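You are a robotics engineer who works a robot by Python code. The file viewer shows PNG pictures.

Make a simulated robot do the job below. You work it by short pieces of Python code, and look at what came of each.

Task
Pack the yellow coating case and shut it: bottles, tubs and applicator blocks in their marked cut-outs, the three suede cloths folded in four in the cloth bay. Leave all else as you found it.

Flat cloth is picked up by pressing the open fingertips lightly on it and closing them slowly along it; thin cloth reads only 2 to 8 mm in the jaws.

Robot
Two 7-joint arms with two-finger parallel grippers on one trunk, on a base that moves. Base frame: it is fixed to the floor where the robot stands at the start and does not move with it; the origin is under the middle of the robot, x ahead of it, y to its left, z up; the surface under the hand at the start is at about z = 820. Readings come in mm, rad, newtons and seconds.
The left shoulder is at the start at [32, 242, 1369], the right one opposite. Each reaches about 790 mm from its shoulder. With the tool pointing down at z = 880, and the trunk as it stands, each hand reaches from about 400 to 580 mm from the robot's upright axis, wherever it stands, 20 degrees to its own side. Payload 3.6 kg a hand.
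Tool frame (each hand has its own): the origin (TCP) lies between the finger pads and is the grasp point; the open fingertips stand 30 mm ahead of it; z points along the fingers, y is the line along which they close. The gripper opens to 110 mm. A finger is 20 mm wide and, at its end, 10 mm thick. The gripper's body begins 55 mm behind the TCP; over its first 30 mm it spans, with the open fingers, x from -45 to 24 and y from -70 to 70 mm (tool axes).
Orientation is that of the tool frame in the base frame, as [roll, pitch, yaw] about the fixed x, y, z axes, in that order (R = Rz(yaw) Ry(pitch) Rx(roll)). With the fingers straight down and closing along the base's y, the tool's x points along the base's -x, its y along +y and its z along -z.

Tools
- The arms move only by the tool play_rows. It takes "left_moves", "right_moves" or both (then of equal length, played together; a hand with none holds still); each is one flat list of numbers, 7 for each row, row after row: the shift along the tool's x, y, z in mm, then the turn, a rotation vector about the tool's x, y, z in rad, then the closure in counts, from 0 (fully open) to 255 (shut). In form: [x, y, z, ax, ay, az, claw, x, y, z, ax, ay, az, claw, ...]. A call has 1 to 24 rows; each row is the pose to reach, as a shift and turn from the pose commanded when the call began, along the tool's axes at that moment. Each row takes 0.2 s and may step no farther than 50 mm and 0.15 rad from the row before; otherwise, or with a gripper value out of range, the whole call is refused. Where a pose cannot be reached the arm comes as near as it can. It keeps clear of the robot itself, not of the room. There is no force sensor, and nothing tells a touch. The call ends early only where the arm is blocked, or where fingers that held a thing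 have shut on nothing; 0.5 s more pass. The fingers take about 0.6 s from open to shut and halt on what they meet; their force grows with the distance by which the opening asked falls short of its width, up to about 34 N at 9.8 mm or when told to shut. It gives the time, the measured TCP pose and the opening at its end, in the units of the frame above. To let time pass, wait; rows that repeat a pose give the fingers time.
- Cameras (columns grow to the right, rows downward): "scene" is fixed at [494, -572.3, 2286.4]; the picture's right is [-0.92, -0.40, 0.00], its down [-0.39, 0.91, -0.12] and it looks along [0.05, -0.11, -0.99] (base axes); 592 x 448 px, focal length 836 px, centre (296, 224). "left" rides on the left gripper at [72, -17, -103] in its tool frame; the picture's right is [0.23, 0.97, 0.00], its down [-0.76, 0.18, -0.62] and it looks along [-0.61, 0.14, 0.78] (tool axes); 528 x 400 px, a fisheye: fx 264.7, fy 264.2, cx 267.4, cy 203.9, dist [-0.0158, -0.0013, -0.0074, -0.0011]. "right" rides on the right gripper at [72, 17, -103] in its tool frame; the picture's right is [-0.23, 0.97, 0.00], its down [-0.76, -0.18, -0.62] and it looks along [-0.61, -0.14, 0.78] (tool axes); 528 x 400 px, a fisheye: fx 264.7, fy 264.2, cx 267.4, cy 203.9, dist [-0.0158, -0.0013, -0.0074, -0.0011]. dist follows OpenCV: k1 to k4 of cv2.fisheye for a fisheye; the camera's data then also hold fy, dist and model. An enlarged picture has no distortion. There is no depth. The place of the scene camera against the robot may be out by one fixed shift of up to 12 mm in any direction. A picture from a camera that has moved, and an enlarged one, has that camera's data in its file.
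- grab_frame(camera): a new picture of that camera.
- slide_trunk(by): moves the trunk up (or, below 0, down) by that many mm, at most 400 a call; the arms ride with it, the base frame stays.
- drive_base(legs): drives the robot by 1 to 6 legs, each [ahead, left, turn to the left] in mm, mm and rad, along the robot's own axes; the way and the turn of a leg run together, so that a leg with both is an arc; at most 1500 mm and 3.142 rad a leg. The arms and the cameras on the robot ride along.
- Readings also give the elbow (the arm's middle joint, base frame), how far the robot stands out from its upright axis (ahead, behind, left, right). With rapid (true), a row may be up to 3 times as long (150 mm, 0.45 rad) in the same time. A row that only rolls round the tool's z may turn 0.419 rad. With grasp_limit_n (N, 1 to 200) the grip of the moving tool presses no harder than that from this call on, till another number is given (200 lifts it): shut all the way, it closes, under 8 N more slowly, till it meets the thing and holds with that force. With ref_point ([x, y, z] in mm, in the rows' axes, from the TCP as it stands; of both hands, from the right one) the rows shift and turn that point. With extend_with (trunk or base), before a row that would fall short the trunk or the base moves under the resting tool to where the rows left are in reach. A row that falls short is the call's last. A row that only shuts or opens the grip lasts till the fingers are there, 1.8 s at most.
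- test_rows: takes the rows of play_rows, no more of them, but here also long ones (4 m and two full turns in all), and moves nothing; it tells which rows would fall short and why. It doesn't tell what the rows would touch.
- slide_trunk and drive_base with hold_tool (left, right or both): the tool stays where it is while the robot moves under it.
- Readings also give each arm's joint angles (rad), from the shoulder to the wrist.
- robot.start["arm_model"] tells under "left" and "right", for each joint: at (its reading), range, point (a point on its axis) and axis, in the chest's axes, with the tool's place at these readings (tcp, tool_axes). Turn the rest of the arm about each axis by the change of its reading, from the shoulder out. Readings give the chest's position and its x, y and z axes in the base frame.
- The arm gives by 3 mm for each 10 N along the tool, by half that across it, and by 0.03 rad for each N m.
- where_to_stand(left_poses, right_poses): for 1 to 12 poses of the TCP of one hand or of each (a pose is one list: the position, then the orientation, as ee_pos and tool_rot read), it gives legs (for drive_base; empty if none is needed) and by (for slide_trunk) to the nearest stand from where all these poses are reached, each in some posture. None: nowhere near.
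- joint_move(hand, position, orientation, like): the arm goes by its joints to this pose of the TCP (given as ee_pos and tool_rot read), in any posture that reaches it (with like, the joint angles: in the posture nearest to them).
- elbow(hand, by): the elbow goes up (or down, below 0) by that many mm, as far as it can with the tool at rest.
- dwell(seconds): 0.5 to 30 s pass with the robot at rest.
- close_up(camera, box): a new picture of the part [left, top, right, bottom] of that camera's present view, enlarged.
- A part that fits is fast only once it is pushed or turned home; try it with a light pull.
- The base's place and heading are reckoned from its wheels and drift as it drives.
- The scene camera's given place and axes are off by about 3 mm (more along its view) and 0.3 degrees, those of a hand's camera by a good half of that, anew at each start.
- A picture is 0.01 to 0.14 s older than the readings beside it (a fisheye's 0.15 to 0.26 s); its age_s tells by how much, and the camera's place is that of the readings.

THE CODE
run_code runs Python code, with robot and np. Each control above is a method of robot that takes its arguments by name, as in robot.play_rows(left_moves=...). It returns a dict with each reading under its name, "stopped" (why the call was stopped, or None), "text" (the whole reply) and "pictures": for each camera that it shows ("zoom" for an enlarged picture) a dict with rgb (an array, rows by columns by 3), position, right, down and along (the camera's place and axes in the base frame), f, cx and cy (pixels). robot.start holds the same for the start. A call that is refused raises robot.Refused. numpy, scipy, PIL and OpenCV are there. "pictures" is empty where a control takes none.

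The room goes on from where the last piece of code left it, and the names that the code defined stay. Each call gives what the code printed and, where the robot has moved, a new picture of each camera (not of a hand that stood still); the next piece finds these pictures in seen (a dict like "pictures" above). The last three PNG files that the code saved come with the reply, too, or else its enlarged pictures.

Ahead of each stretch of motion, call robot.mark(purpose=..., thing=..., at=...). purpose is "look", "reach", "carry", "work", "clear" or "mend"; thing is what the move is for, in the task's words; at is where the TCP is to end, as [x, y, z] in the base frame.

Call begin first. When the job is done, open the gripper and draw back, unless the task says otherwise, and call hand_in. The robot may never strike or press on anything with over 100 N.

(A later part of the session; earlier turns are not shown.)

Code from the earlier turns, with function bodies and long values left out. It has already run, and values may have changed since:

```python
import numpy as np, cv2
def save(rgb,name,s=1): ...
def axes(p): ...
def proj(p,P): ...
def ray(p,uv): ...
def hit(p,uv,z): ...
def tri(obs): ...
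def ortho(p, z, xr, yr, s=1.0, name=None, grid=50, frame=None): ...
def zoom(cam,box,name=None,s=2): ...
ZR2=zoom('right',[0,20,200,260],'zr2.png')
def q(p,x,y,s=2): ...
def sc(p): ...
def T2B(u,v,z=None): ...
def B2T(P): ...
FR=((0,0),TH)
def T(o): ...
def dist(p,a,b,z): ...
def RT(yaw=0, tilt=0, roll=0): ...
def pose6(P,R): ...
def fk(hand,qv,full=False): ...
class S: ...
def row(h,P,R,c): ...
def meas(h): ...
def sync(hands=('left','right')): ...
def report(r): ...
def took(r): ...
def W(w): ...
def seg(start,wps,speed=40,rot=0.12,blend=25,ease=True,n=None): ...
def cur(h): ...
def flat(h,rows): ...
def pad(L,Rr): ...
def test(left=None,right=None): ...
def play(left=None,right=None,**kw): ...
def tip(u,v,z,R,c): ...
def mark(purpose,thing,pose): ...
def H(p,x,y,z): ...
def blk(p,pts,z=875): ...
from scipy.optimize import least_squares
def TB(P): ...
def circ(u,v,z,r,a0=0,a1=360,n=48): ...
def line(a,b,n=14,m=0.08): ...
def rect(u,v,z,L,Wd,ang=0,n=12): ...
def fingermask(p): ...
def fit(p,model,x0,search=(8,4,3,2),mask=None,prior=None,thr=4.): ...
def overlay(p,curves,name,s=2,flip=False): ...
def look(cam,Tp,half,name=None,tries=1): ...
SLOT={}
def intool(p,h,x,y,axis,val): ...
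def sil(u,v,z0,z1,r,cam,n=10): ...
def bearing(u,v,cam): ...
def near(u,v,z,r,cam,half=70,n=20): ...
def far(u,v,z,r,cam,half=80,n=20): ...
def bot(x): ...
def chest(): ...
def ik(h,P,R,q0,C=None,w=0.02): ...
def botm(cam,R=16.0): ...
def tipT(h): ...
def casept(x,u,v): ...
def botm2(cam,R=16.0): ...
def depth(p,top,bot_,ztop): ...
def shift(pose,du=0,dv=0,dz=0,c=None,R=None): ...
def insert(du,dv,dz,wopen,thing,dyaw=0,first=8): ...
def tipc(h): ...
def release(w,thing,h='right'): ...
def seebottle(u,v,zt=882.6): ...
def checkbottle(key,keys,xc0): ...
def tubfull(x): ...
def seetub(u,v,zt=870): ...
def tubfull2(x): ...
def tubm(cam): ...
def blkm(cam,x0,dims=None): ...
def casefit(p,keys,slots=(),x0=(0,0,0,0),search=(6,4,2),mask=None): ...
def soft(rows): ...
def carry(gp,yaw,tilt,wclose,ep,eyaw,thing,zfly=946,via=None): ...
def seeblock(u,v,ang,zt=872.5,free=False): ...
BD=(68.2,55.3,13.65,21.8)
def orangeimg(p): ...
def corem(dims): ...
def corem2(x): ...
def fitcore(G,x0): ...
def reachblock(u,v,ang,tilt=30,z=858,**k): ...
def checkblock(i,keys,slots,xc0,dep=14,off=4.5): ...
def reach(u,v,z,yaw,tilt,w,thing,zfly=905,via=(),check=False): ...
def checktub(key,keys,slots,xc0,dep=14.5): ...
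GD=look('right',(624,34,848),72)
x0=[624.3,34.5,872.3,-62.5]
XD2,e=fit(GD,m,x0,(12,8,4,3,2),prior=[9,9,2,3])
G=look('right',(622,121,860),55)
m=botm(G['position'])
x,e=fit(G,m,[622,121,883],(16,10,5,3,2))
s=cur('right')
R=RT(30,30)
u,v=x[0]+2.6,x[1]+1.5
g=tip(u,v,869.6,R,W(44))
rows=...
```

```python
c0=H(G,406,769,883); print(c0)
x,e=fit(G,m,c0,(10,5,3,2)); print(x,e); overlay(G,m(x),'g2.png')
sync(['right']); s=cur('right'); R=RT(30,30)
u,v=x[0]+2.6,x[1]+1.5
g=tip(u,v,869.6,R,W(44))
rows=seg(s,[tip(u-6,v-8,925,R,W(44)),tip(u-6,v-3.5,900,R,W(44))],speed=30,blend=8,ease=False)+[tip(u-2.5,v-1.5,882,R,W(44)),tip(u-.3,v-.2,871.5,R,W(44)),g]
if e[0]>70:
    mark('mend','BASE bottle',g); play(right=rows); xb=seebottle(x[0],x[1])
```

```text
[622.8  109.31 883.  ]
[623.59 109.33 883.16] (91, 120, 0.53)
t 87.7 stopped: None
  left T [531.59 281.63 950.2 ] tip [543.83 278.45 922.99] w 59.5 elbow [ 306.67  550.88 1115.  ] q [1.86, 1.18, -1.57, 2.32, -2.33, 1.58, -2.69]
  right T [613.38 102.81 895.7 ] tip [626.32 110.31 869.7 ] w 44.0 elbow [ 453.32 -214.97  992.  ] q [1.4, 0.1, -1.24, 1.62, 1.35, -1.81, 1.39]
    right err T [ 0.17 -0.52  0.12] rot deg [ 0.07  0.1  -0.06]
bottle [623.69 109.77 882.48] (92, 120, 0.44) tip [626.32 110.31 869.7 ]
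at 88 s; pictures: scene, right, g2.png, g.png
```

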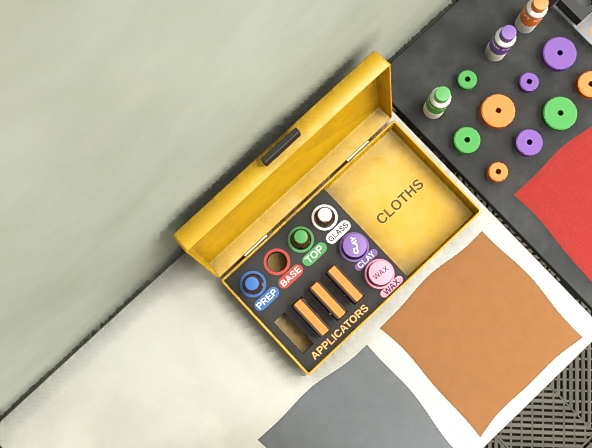

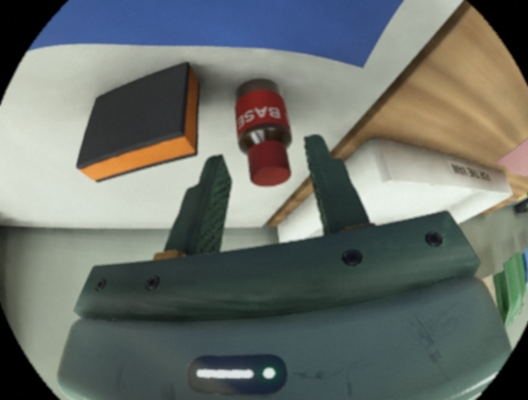

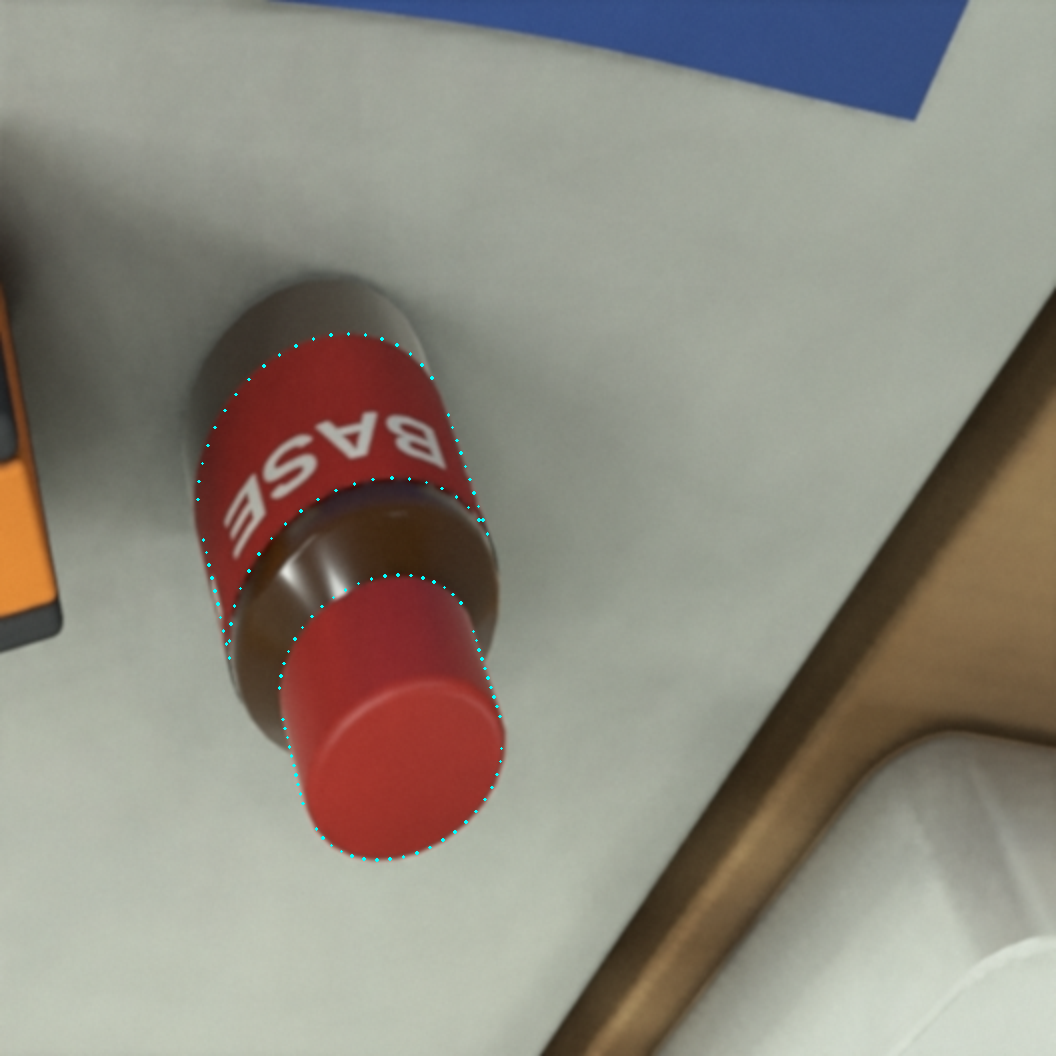

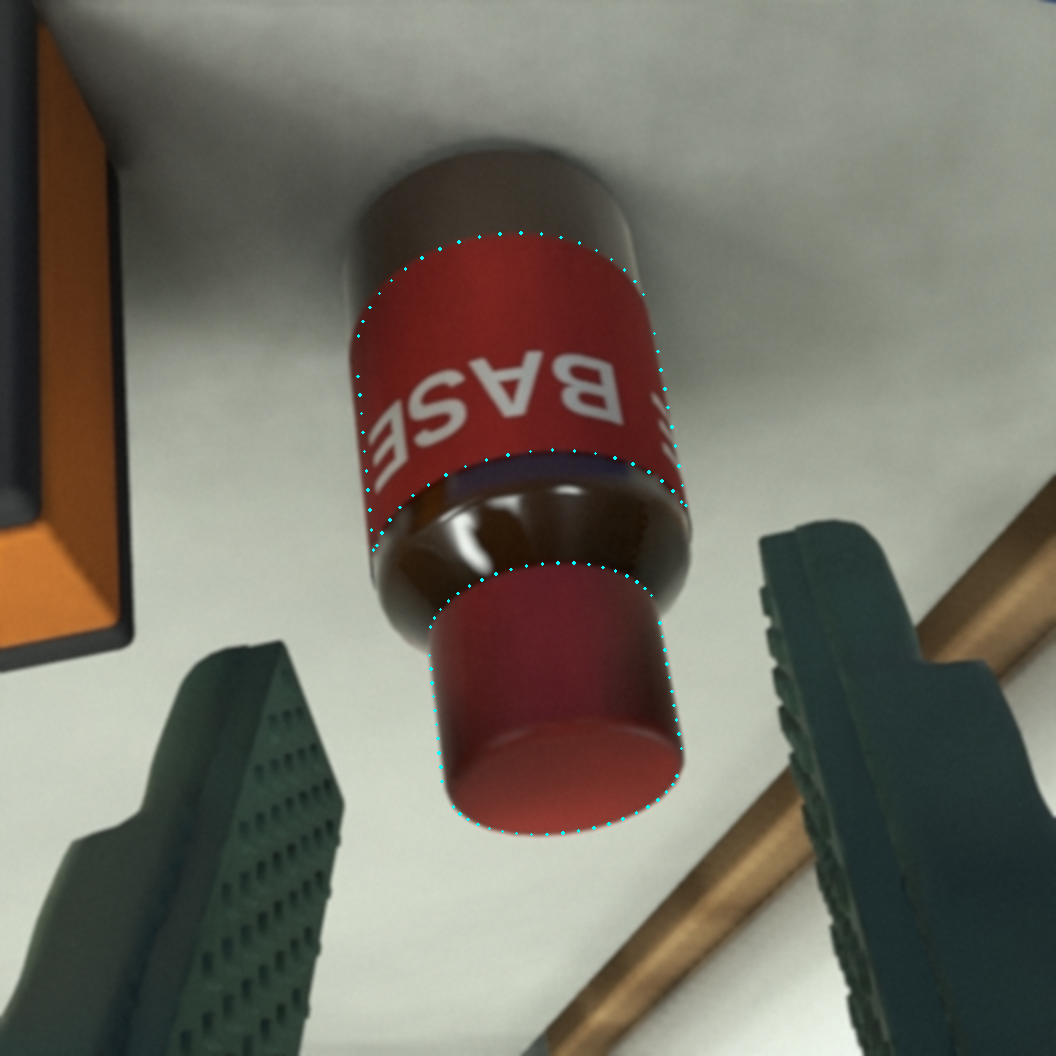

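```python
def grip(gp,yaw,tilt,wclose,thing,lo,hi):
    sync(['right']); R=RT(yaw,tilt); g=tip(*gp,R,W(wclose)); mark('reach',thing,g); play(right=[g,g])
    w=S.last['right_grip_width']
    if w>hi: took(robot.dwell(seconds=0.5)); w=S.last['right_grip_width']
    assert lo<w<hi,w
def carry(tilt,ep,eyaw,thing,zfly=946,via=None):
    s=cur('right'); c=s[2]; gp=tipc('right'); Re=RT(eyaw,tilt); end=tip(*ep,Re,c)
    d=np.array(ep[:2])-np.array(gp[:2]); d=d/np.linalg.norm(d)
    wps=[tip(gp[0],gp[1],zfly,s[1],c)]+(via or [])+[tip(ep[0]-d[0]*6,ep[1]-d[1]*6,zfly,Re,c),end]
    rows=soft(seg(s,wps,speed=42,blend=16))
    mark('carry',thing,end); play(right=rows)
grip((626.1,111.1,869.3),30,30,14,'BASE bottle',20,23.5)
carry(30,(789.5,-358.3,920),-8,'BASE bottle',zfly=953)
took(robot.dwell(seconds=0.5))
XC,mv=checkbottle('red',['red','blue','green'],(2,-.3,-4.2,.6))
```

```text
t 88.2 stopped: None
  left T [531.55 281.72 950.1 ] tip [543.79 278.54 922.89] w 59.5 elbow [ 306.67  550.88 1115.  ] q [1.86, 1.18, -1.57, 2.32, -2.33, 1.58, -2.69]
  right T [613.1  103.45 895.2 ] tip [626.08 110.89 869.2 ] w 21.5 elbow [ 452.83 -214.09  992.3 ] q [1.4, 0.1, -1.24, 1.61, 1.34, -1.81, 1.39]
    right err T [-0.01 -0.15 -0.08] rot deg [-0.04  0.09 -0.12]
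t 92.6 stopped: None
  left T [531.76 281.49 950.1 ] tip [544.   278.3  922.89] w 59.5 elbow [ 306.67  550.88 1115.  ] q [1.86, 1.18, -1.57, 2.32, -2.33, 1.58, -2.69]
  right T [ 774.28 -355.76  947.2 ] tip [ 789.27 -357.89  921.3 ] w 21.8 elbow [ 403.8  -397.01 1039.9 ] q [1.46, 0.71, -0.89, 1.16, 1.42, -1.65, 0.91]
    right err T [-0.37  0.45  1.22] rot deg [-0.23 -0.22  0.08]
t 93.1 stopped: None
  left T [531.63 281.54 950.1 ] tip [543.87 278.35 922.89] w 59.5 elbow [ 306.67  550.88 1115.  ] q [1.86, 1.18, -1.57, 2.32, -2.33, 1.58, -2.69]
  right T [ 774.37 -355.72  947.2 ] tip [ 789.36 -357.85  921.3 ] w 21.8 elbow [ 403.8  -397.01 1039.9 ] q [1.46, 0.71, -0.89, 1.16, 1.42, -1.65, 0.91]
case [ 1.61  0.12 -3.58  0.71] (203, 288, 0.28) hole [ 785.66 -357.14  852.42]
bottle [ 786.03 -357.03  936.17    0.08   -0.39] (83, 140, 0.52) bottom [ 786.1  -357.41  871.17] => move [ -0.44   0.27 -48.05]
at 93 s; pictures: scene, right, g.png, g2.png
```

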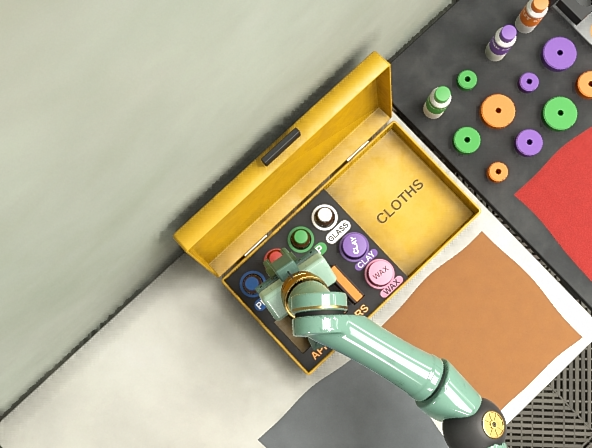

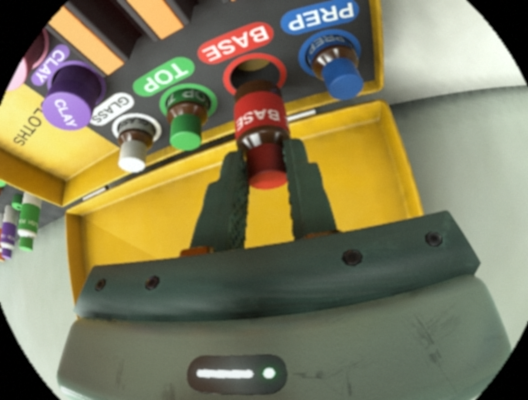

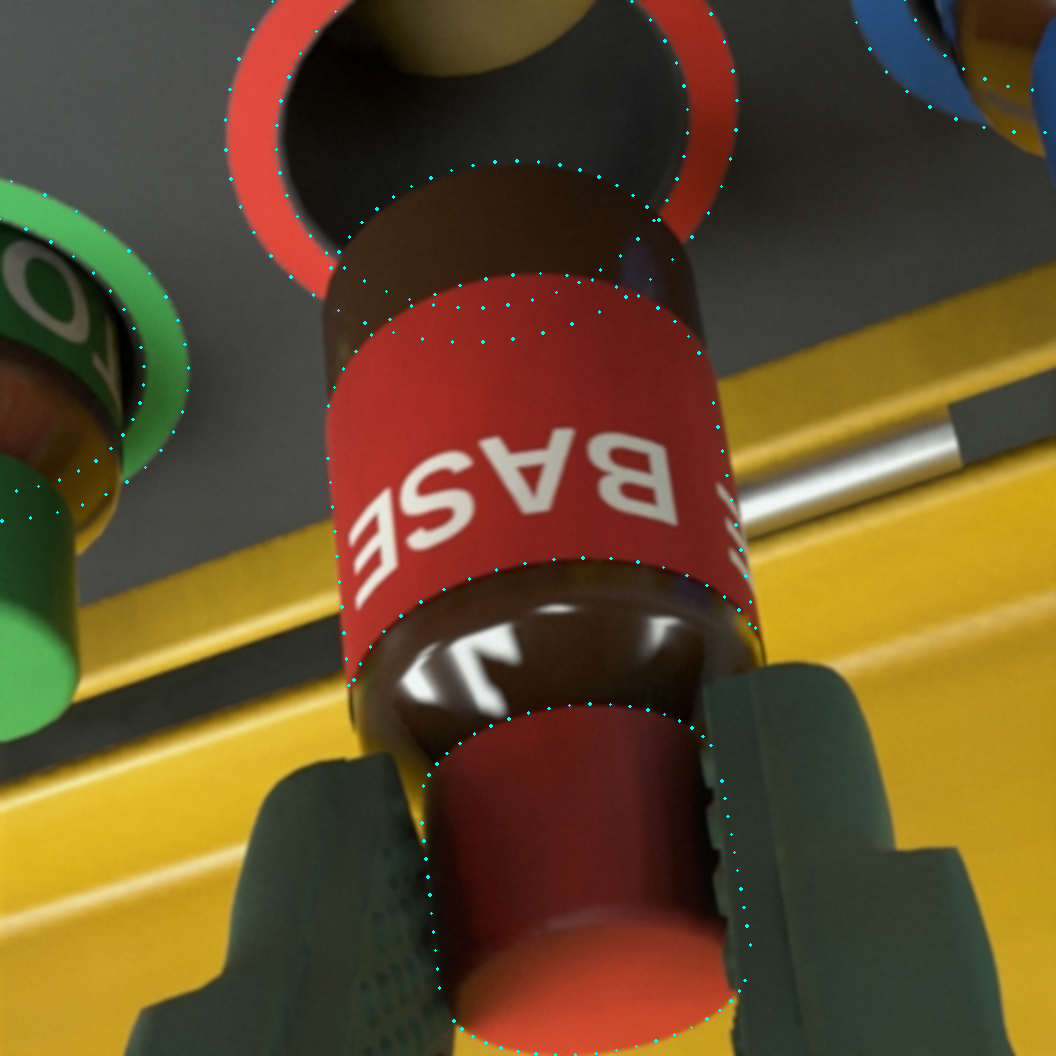

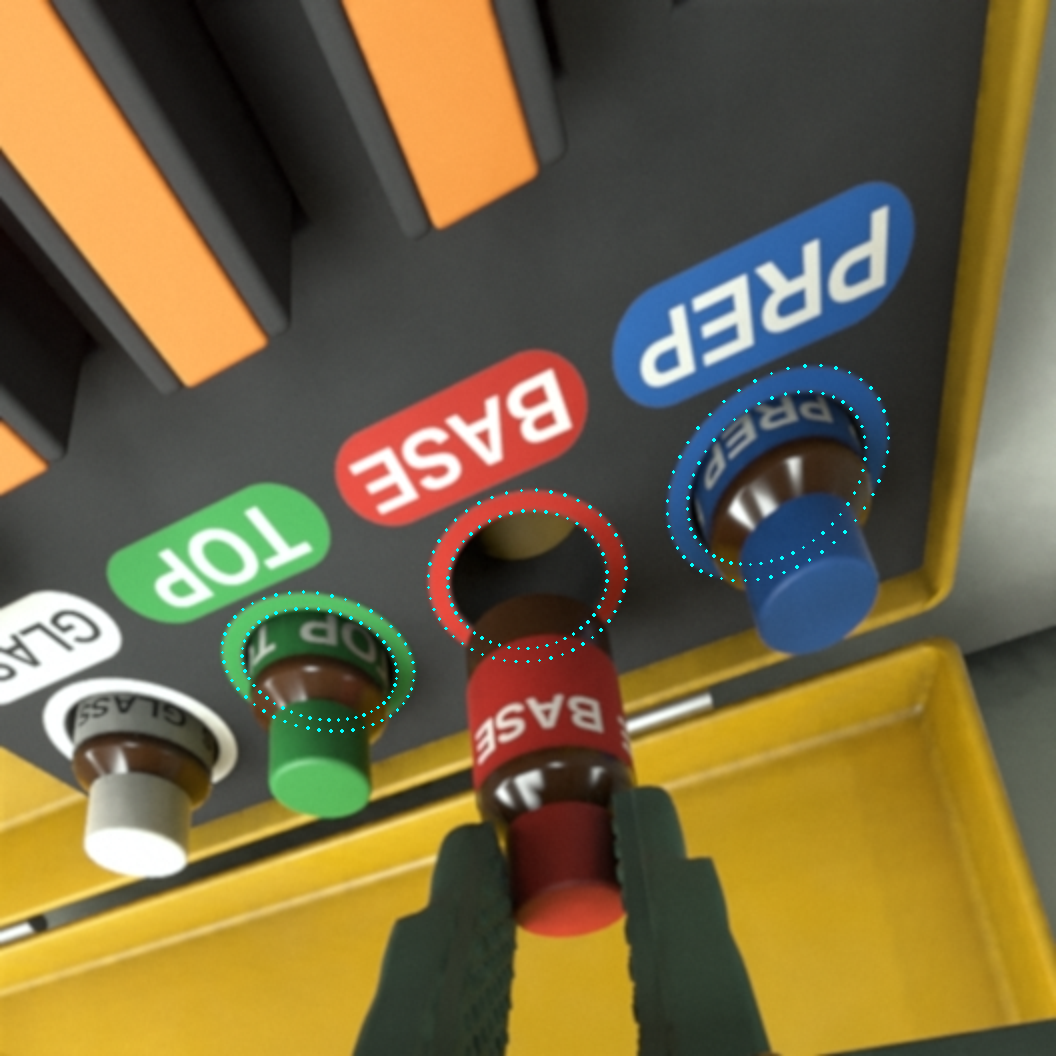

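```python
insert(-0.4,0.3,-47.8,36,'BASE bottle')
G=look('right',(786,-357,865),70,'g2.png')
for tilt in (0,5,10): reach(624,35,859,-62.4,tilt,42,'x',zfly=908,check=True)
```

```text
t 95.0 stopped: None
  left T [531.67 281.45 950.2 ] tip [543.91 278.26 922.99] w 59.5 elbow [ 306.67  550.88 1115.  ] q [1.86, 1.18, -1.57, 2.32, -2.33, 1.58, -2.69]
  right T [ 773.37 -355.18  898.9 ] tip [ 788.37 -357.23  873.  ] w 21.8 elbow [ 397.06 -396.56 1019.  ] q [1.37, 0.71, -0.9, 1.15, 1.35, -1.53, 0.88]
    right err T [-0.6   0.25 -0.5 ] rot deg [ 0.09 -0.06  0.06]
test 16 rows: every row is in reach
test 16 rows: every row is in reach
test 16 rows: every row is in reach
at 95 s; pictures: scene, right, g2.png
```

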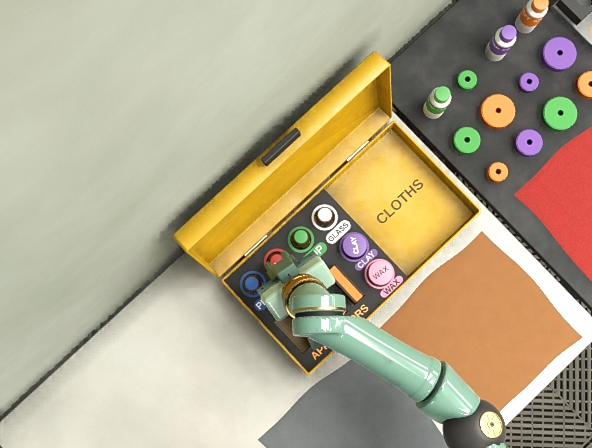

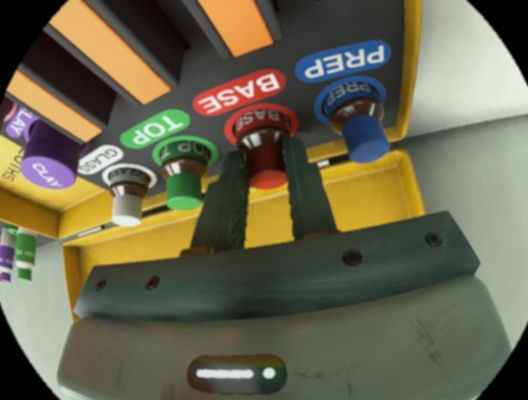

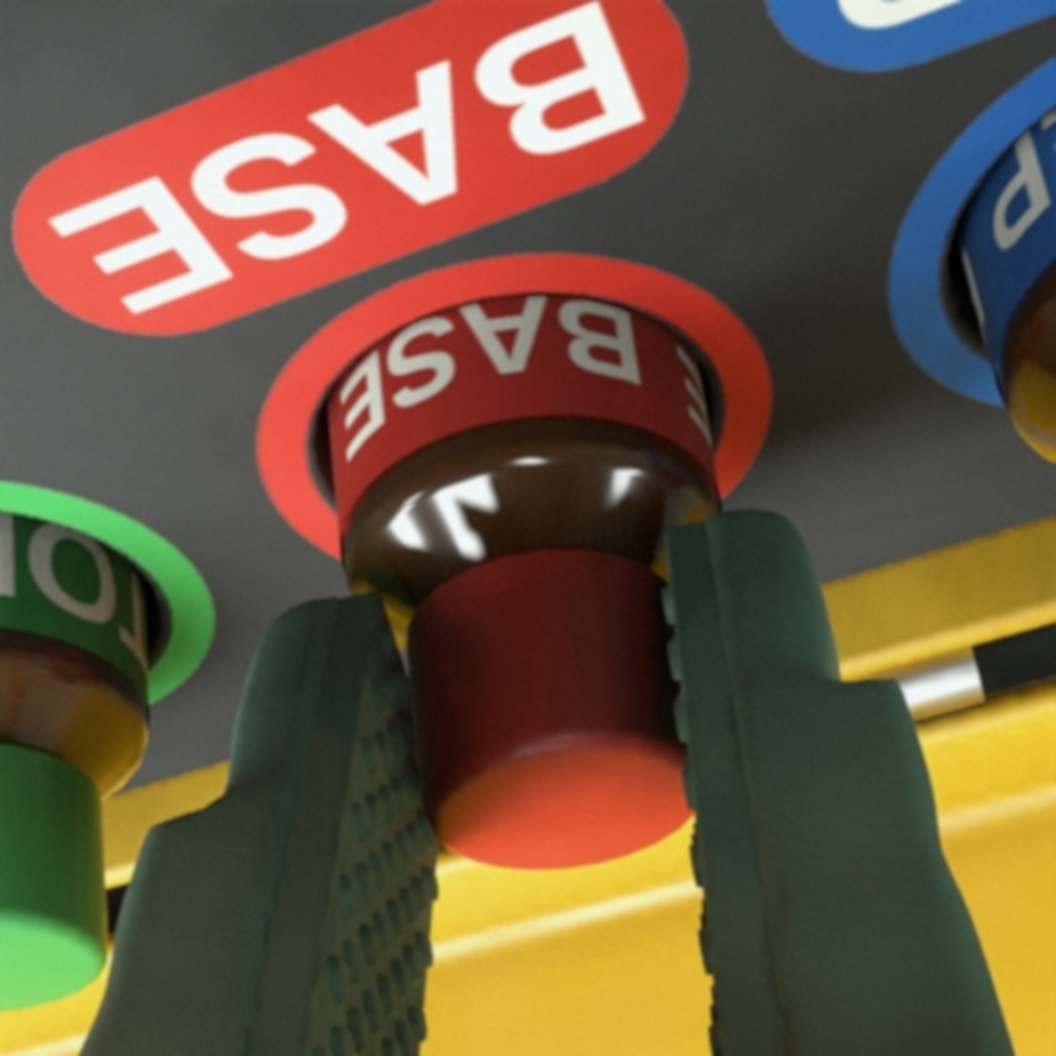

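```python
release(36,'BASE bottle')
xd=reachblock(624,34.8,-62.4,tilt=5,z=858.5,zfly=910)
```

```text
t 95.5 stopped: None
  left T [531.63 281.54 950.1 ] tip [543.87 278.35 922.89] w 59.5 elbow [ 306.67  550.88 1115.  ] q [1.86, 1.18, -1.57, 2.32, -2.33, 1.58, -2.69]
  right T [ 774.04 -355.21  899.2 ] tip [ 788.99 -357.28  873.27] w 35.8 elbow [ 397.58 -395.25 1019.  ] q [1.37, 0.71, -0.9, 1.15, 1.35, -1.53, 0.88]
    right err T [ 0.67 -0.04  0.3 ] rot deg [ 0.06  0.1  -0.06]
t 99.2 stopped: None
  left T [531.55 281.72 950.2 ] tip [543.79 278.54 922.99] w 59.5 elbow [ 306.67  550.88 1115.  ] q [1.86, 1.18, -1.57, 2.32, -2.33, 1.58, -2.69]
  right T [623.53  37.33 887.8 ] tip [624.66  34.91 857.92] w 41.8 elbow [ 471.35 -198.51 1064.1 ] q [1.65, 0.05, -1.44, 1.22, 2.03, -2.09, 2.94]
    right err T [ 0.47  0.73 -0.59] rot deg [-0.11  0.2  -0.21]
block [625.13  36.41 877.02 -63.86] (49, 134, 0.25) tip [624.66  34.91 857.92]
at 99 s; pictures: scene, right, g.png
```

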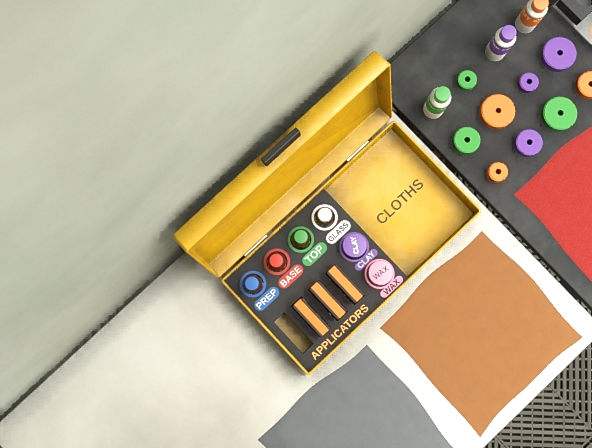

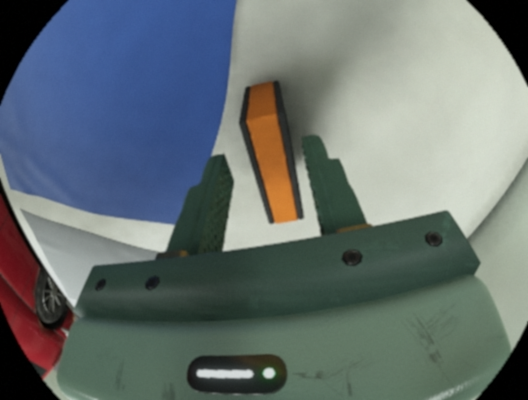

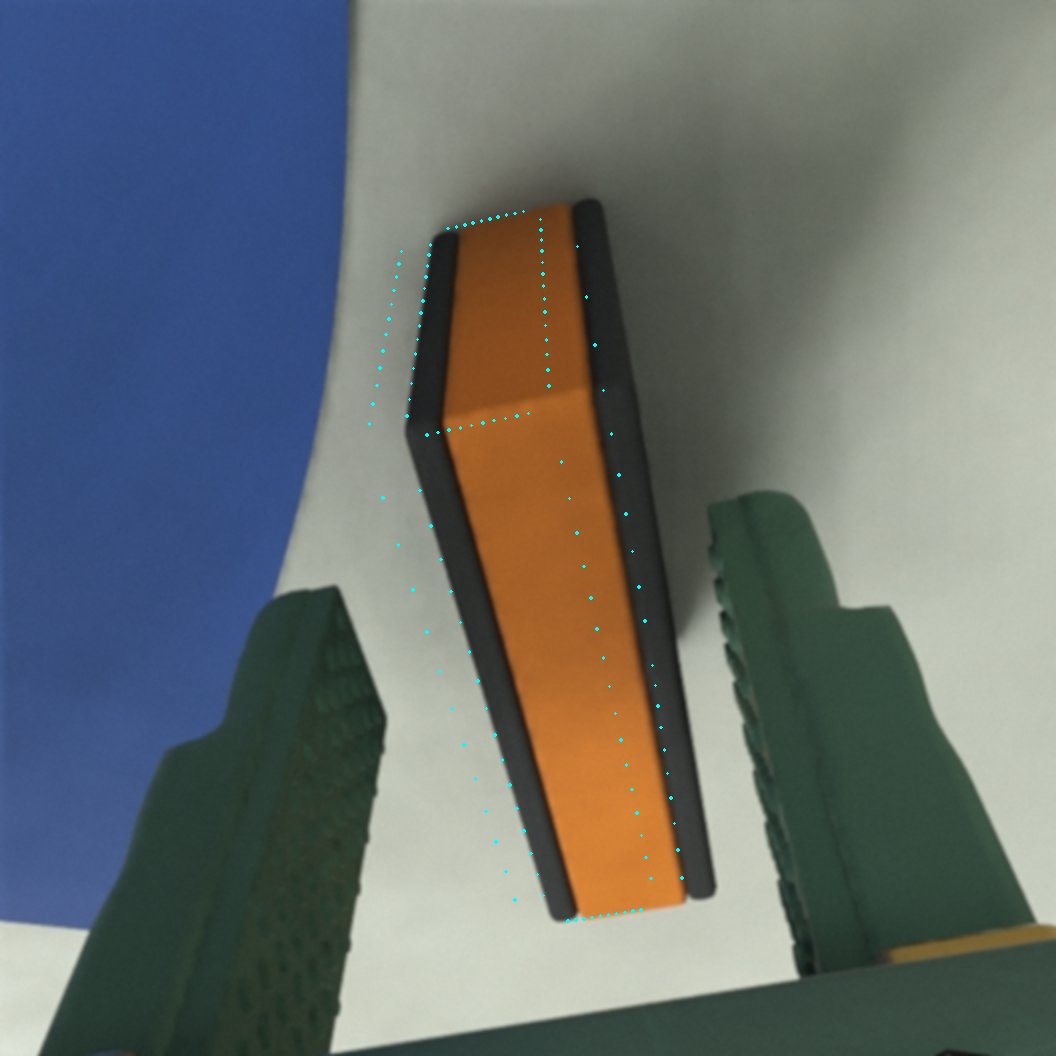

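```python
xd=seeblock(628.6,37.8,-63,875)
```

```text
block [628.45  38.18 877.22 -63.73] (109, 134, 0.3) tip [624.66  34.91 857.92]
at 99 s; pictures: g.png
```

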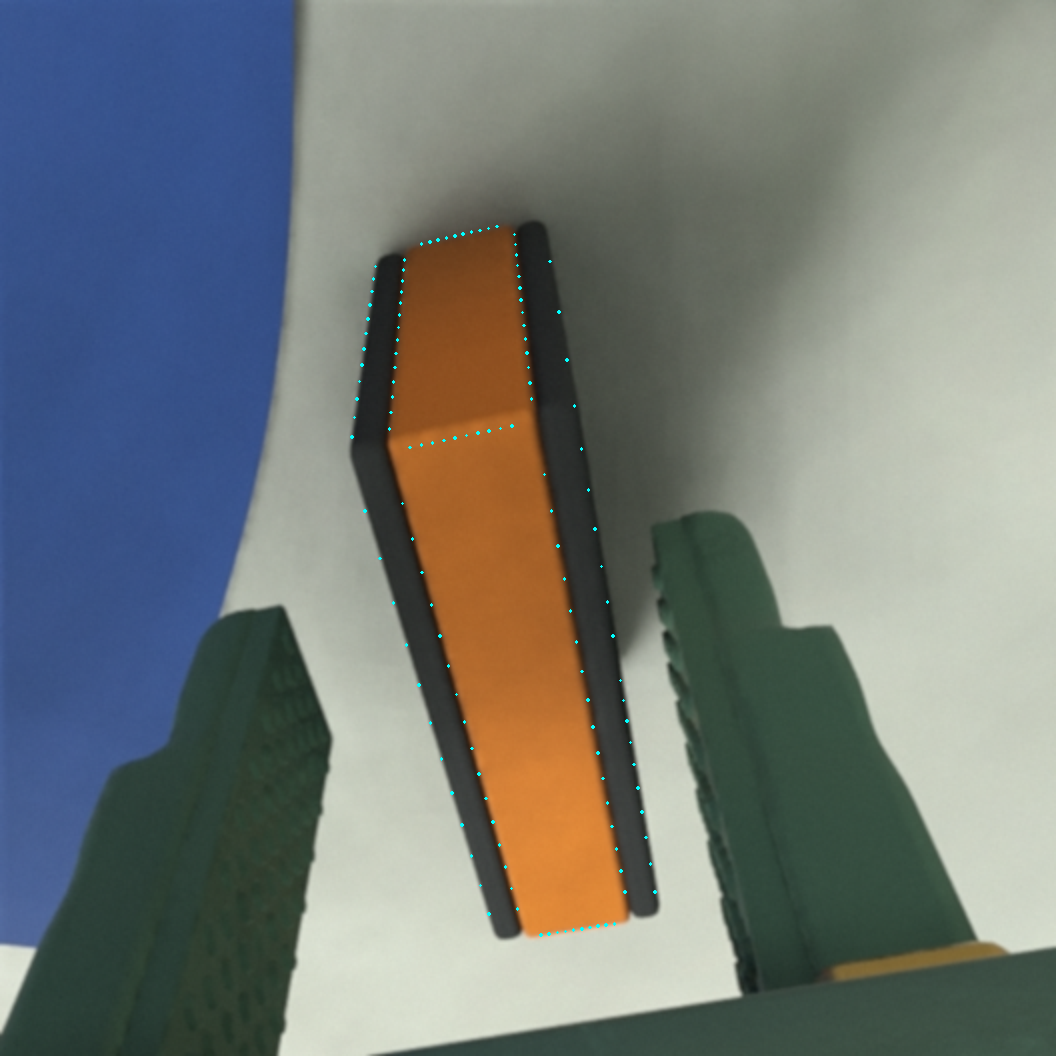

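```python
sync(['right']); R=RT(-63.3,5); g0=tip(628.9,36.9,861.3,R,S.claw['right']); g=(g0[0],R,W(15))
mark('reach','applicator block',g); play(right=[g0,g,g]); print(S.last['right_grip_width'])
assert 16<S.last['right_grip_width']<20
carry(5,(679.3,-296.3,908),0.2,'applicator block',zfly=930)
XC,mv=checkblock(0,['blue'],(0,),(2.5,-.4,-5,.3),dep=14.5,off=0.5)
```

```text
t 100.1 stopped: None
  left T [531.64 281.76 950.1 ] tip [543.88 278.58 922.89] w 59.5 elbow [ 306.67  550.88 1115.  ] q [1.86, 1.18, -1.57, 2.32, -2.33, 1.58, -2.69]
  right T [626.94  39.03 892.3 ] tip [628.24  36.83 862.41] w 17.0 elbow [ 471.29 -196.36 1067.  ] q [1.66, 0.05, -1.43, 1.2, 2.03, -2.09, 2.94]
    right err T [-0.79 -0.21  1.11] rot deg [ 0.15 -0.31  0.16]
17.0
t 103.2 stopped: None
  left T [531.59 281.63 950.3 ] tip [543.83 278.45 923.09] w 59.5 elbow [ 306.67  550.88 1115.  ] q [1.86, 1.18, -1.57, 2.32, -2.33, 1.58, -2.69]
  right T [ 677.3  -296.74  937.5 ] tip [ 680.08 -296.6   907.63] w 17.0 elbow [ 402.28 -398.54 1040.1 ] q [1.46, 0.72, -0.92, 1.34, 2.02, -2.31, 1.3]
    right err T [ 0.61 -0.43 -0.39] rot deg [ 0.06 -0.38  0.42]
t 103.7 stopped: None
  left T [531.63 281.54 950.1 ] tip [543.87 278.35 922.89] w 59.5 elbow [ 306.67  550.88 1115.  ] q [1.86, 1.18, -1.57, 2.32, -2.33, 1.58, -2.69]
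  right T [ 677.27 -296.42  937.5 ] tip [ 680.03 -296.29  907.63] w 17.0 elbow [ 402.28 -398.54 1040.1 ] q [1.46, 0.72, -0.92, 1.34, 2.02, -2.31, 1.3]
case [ 0.17 -6.2   0.21 -0.95] (26, 132, 0.75) slot [ 678.36 -301.01  856.21] ang -1.0721087511646838
block [ 677.33 -296.    924.05   -0.08   -1.84   -0.15   10.49] (93, 94, 0.21) rel tip [-2.69  0.3  16.42] bottom [ 679.1  -296.14  869.05] => move [ -0.74  -4.87 -42.14] dyaw -0.9910985863071642
at 104 s; pictures: scene, right, g.png, g2.png
```

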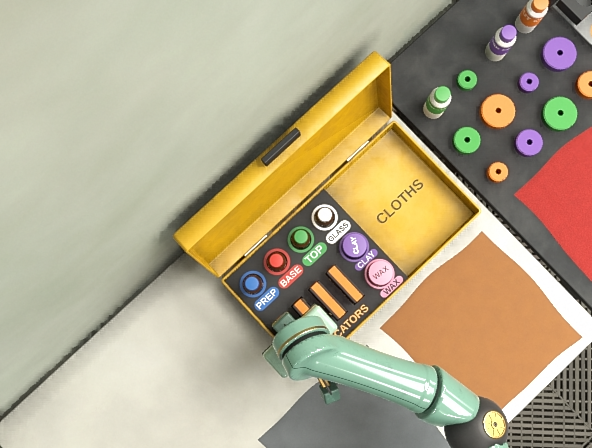

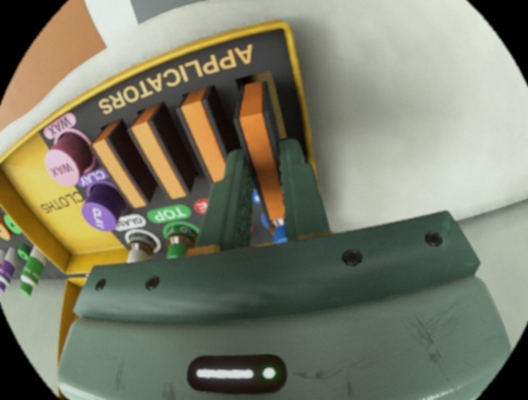

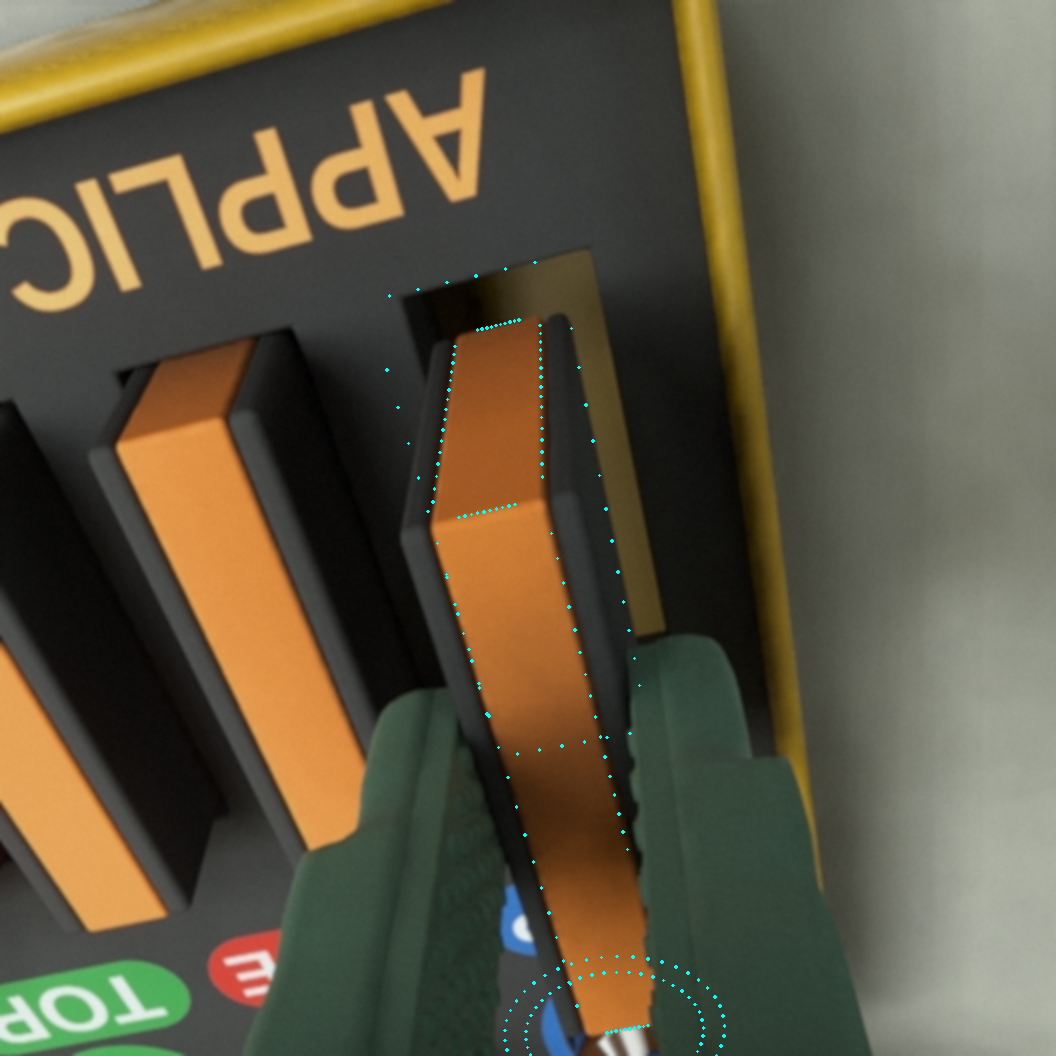

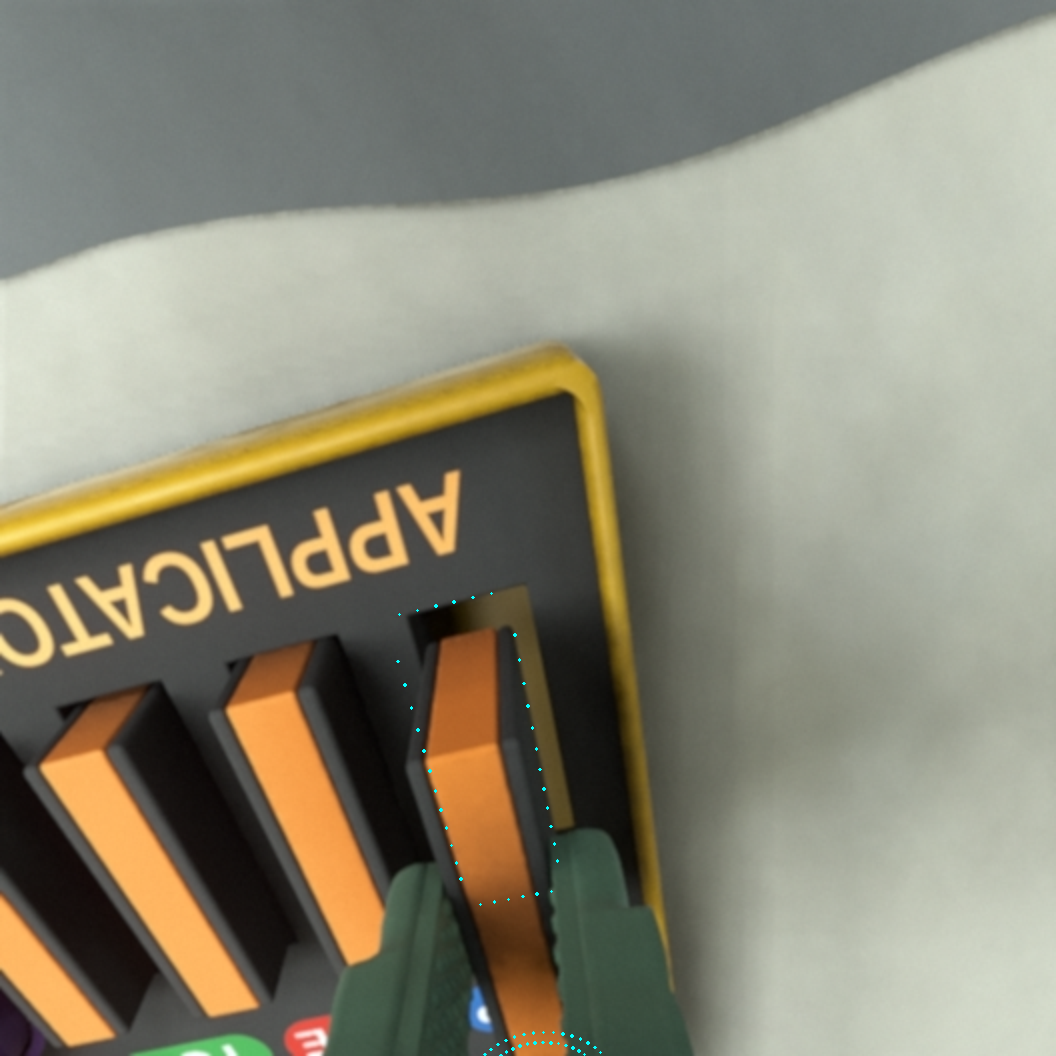

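```python
t=tipT('right'); G2=look('right',(t[0]-12,t[1],t[2]-12),90)
Gw=zoom('right',[90,30,330,260],'g2.png')
obs=[((0,-1),(401,297)),((0,1),(591,247)),((1,-1),(117,372)),((1,1),(291,327)),((2,1),(12,401))]
def f(x):
    r=[]
    for (i,s),px in obs:
        c=casept(x,SLOT[i][0]-36.25,SLOT[i][1]+s*12.58); r+=list(proj(G2,TB(c))-np.array(q(G2,*px)[1]))
    return np.array(r)
s=least_squares(f,[2,0,-4,0.3]); print(s.x,s.fun,casept(s.x,*SLOT[0][:2]))
xc,e,cs=casefit(Gw,['wax','clay','green','white'],(0,),x0=s.x,search=(3,2)); print(xc,e,casept(xc,*SLOT[0][:2])); overlay(Gw,cs,'g2.png')
x1,(x,e)=fitcore(G2,[t[0]-2,t[1]+.3,t[2]+15,.3,0,0,10.5]); print(x,e)
for pit in (0,-1,-2):
    xx,e=fit(G2,corem2,list(x[:4])+[pit]+list(x[5:]),(4,3,2),prior=[9,9,9,3,.01,1,3],thr=2); print(pit,xx,e,'near-bottom u',xx[0]-34.1-np.radians(xx[4])*55,'z',xx[2]-55+np.radians(xx[4])*34)
```

```text
[ 3.61  1.11 -0.35  0.75] [-0.13  0.39 -0.05 -0.11 -1.18  0.77  0.71 -0.58  0.65 -0.47] [ 678.7  -295.59  855.65]
[ 3.26 -0.32 -1.22  1.03] (232, 420, 0.47) [ 677.84 -297.33  854.78]
[ 677.35 -296.    924.03   -0.07   -1.83   -0.14   10.48] (93, 94, 0.15)
0 [ 678.9  -296.05  923.61    0.01   -0.     -0.18   10.6 ] (72, 94, 0.35) near-bottom u 644.8011821316021 z 868.6058842570636
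-1 [ 678.06 -296.06  923.79    0.     -1.     -0.09   10.56] (84, 94, 0.25) near-bottom u 644.9173256013494 z 868.1930039949611
-2 [ 677.36 -296.01  923.96   -0.06   -2.     -0.18   10.49] (92, 94, 0.24) near-bottom u 645.181246067374 z 867.7691533274667
at 104 s; pictures: g2.png
```

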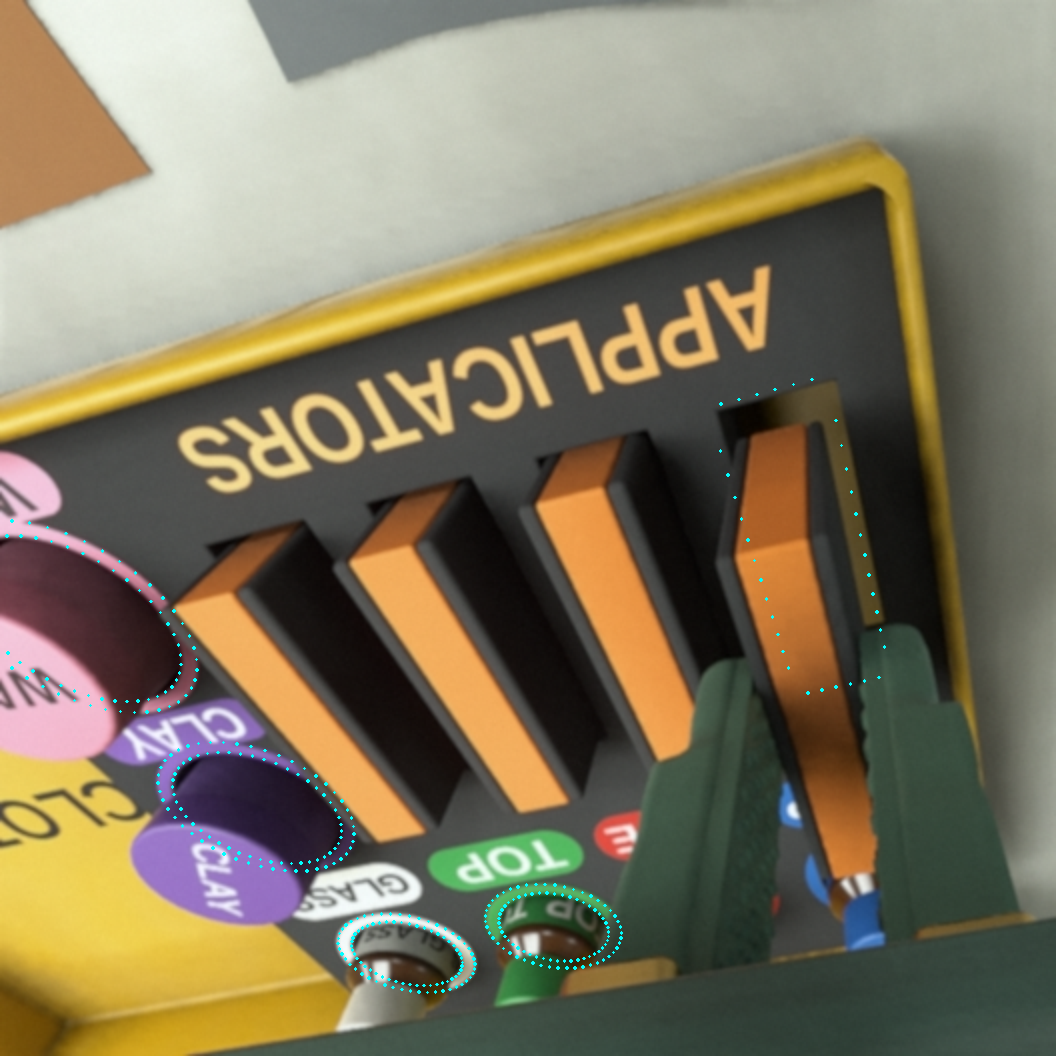

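```python
insert(-0.6,0.4,-42.3,27,'applicator block',dyaw=0.6,first=6)
G=look('right',(670,-296,860),85,'g2.png')
```

```text
t 105.5 stopped: None
  left T [531.5  281.59 950.3 ] tip [543.73 278.41 923.09] w 59.5 elbow [ 306.67  550.88 1115.  ] q [1.86, 1.18, -1.57, 2.32, -2.33, 1.58, -2.69]
  right T [ 676.26 -296.86  896.1 ] tip [ 678.99 -296.65  866.22] w 17.0 elbow [ 395.23 -397.36 1017.  ] q [1.36, 0.72, -0.89, 1.35, 1.9, -2.21, 1.21]
    right err T [-0.41 -0.81  0.9 ] rot deg [ 0.13  0.01 -0.07]
at 106 s; pictures: scene, right, g2.png
```

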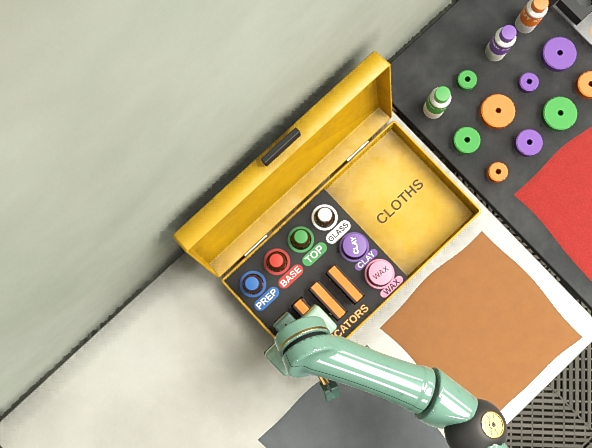

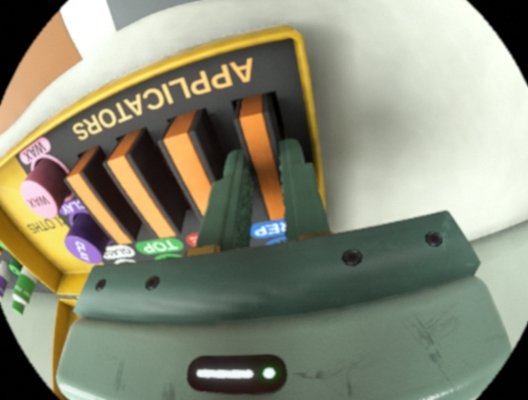

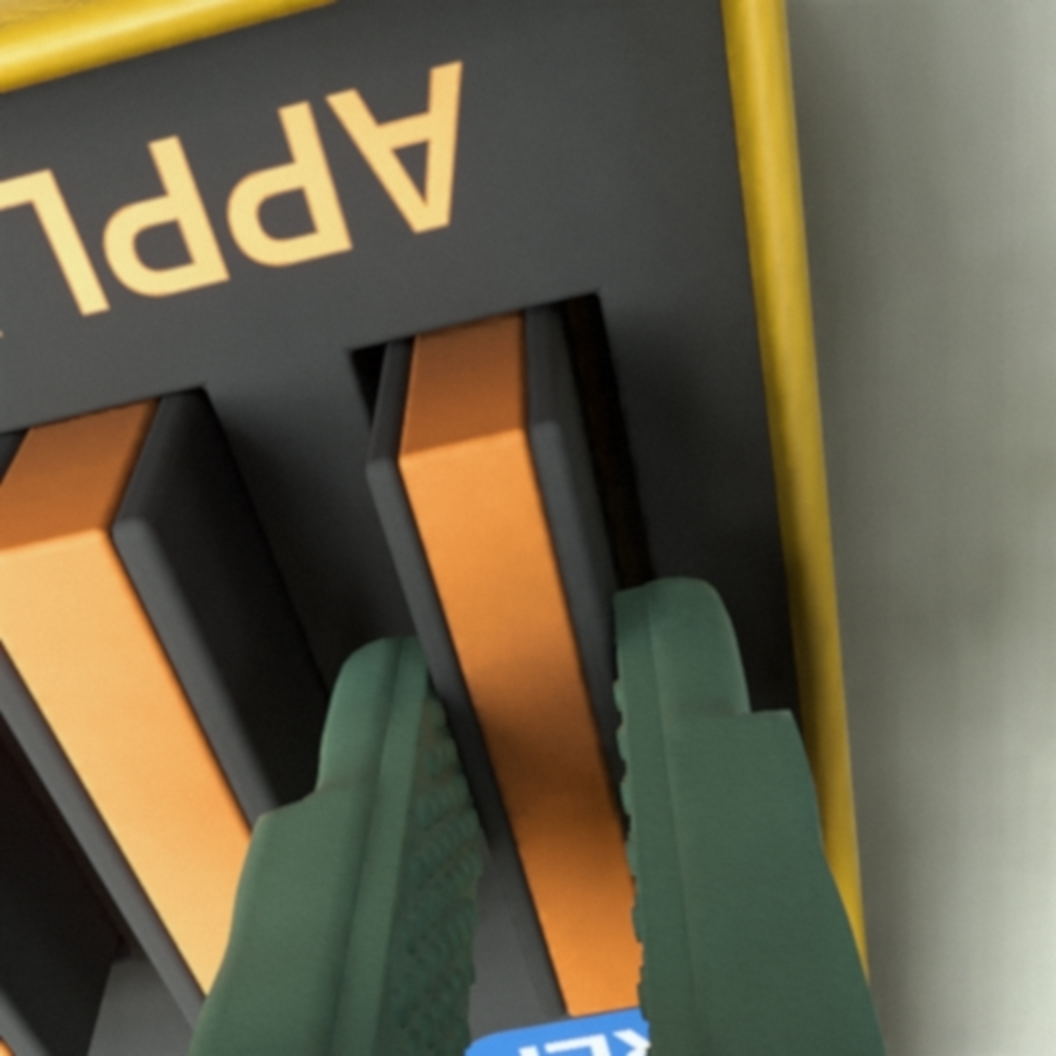

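```python
def both(Lp,Rp,label=''):
    kw={}
    kw['left_moves']=flat('left',Lp); kw['right_moves']=flat('right',Rp)
    print(label,robot.test_rows(**kw)['text'][:420])
R00=RT(0,0)
Lp=[tip(557,40,845,R00,0),tip(557,40,818,R00,0),tip(557,0,960,R00,0),tip(557,150,825,RT(0,0,-30),0)]
Rp=[tip(480,-200,910,R00,0),tip(357,40,818,R00,0),tip(357,0,960,R00,0),tip(357,150,825,RT(0,0,-30),0)]
print(B2T(RT(0,0,-30)[:,2]))
both(Lp,Rp,'step1')
qL=S.last['left_joint angles']; qR=S.last['right_joint angles']
for a,b in zip(Lp,Rp):
    qL,e1,el1,d1=ik('left',a[0],a[1],qL); qR,e2,el2,d2=ik('right',b[0],b[1],qR); print(qL,round(e1),el1,round(d1),'|',qR,round(e2),el2,round(d2))
for t in (10,15,25):
    both([tip(458,120,880,RT(-90,t),0),tip(458,120,818,RT(-90,t),0),tip(458,120,980,RT(-90,t),0)],[tip(458,0,880,RT(90,t),0),tip(458,35,818,RT(90,t),0),tip(458,35,980,RT(90,t),0)],'step2 tilt %d'%t)
ortho(ZR2,0,(-900,700),(-2200,400),0.45,'floor.png',200,FR)
```

```text
[ 0.   -0.5  -0.87]
step1 right hand would fall short: row 2, 3, 4 (row 2: the arm would meet the robot's body; short by 59.0 mm and 0.0 rad; no clear posture reaches the last pose from here; it does with the base 0.0 mm ahead and 100.0 to the left; it does with the tool turned by [0.227, 0.07, -0.087] rad about the base axes; with extend_with the robot looks for a place from which the rows are in reach)
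[ 1.72  0.23 -1.61  1.6  -2.22  1.84 -2.35] 0 [ 471.39  316.19 1082.19] 461 | [ 1.58  0.98 -1.23  2.22  2.35 -2.21  1.99] 0 [ 353.85 -454.36 1073.36] 320
[ 1.67  0.23 -1.63  1.58 -2.25  1.79 -2.34] 0 [ 469.89  314.73 1065.79] 464 | [ 1.47  0.16 -1.58  2.2   2.   -2.12  2.75] 0 [ 457.45 -229.71 1006.42] 325
[ 1.95  0.1  -1.53  1.46 -2.1   2.02 -2.44] 0 [ 471.48  275.45 1154.03] 486 | [ 1.88  0.27 -1.35  2.31  2.5  -2.09  2.78] 0 [ 467.87 -264.27 1139.2 ] 296
[ 1.38  0.83 -1.32  1.86 -1.93  1.36 -2.6 ] 0 [ 375.91  485.79 1019.63] 406 | [ 1.45 -0.4  -1.58  1.47  2.49 -2.64  3.  ] 9 [ 420.58  -61.16 1012.13] 485
step2 tilt 10 left hand would fall short: row 1, 2, 3 (row 1: joint 3, 7 at its end (1 is at the shoulder); short by 64.0 mm and 0.489 rad; another posture of the arm reaches the last pose; with extend_with the robot looks for a place from which the rows are in reach)
step2 tilt 15 left hand would fall short: row 1, 2, 3 (row 1: joint 3, 7 at its end (1 is at the shoulder); short by 63.0 mm and 0.489 rad; another posture of the arm reaches the last pose; with extend_with the robot looks for a place from which the rows are in reach)
step2 tilt 25 left hand would fall short: row 1, 2, 3 (row 1: joint 3, 7 at its end (1 is at the shoulder); short by 62.0 mm and 0.471 rad; another posture of the arm reaches the last pose; with extend_with the robot looks for a place from which the rows are in reach)
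at 106 s; pictures: scene, floor.png
```

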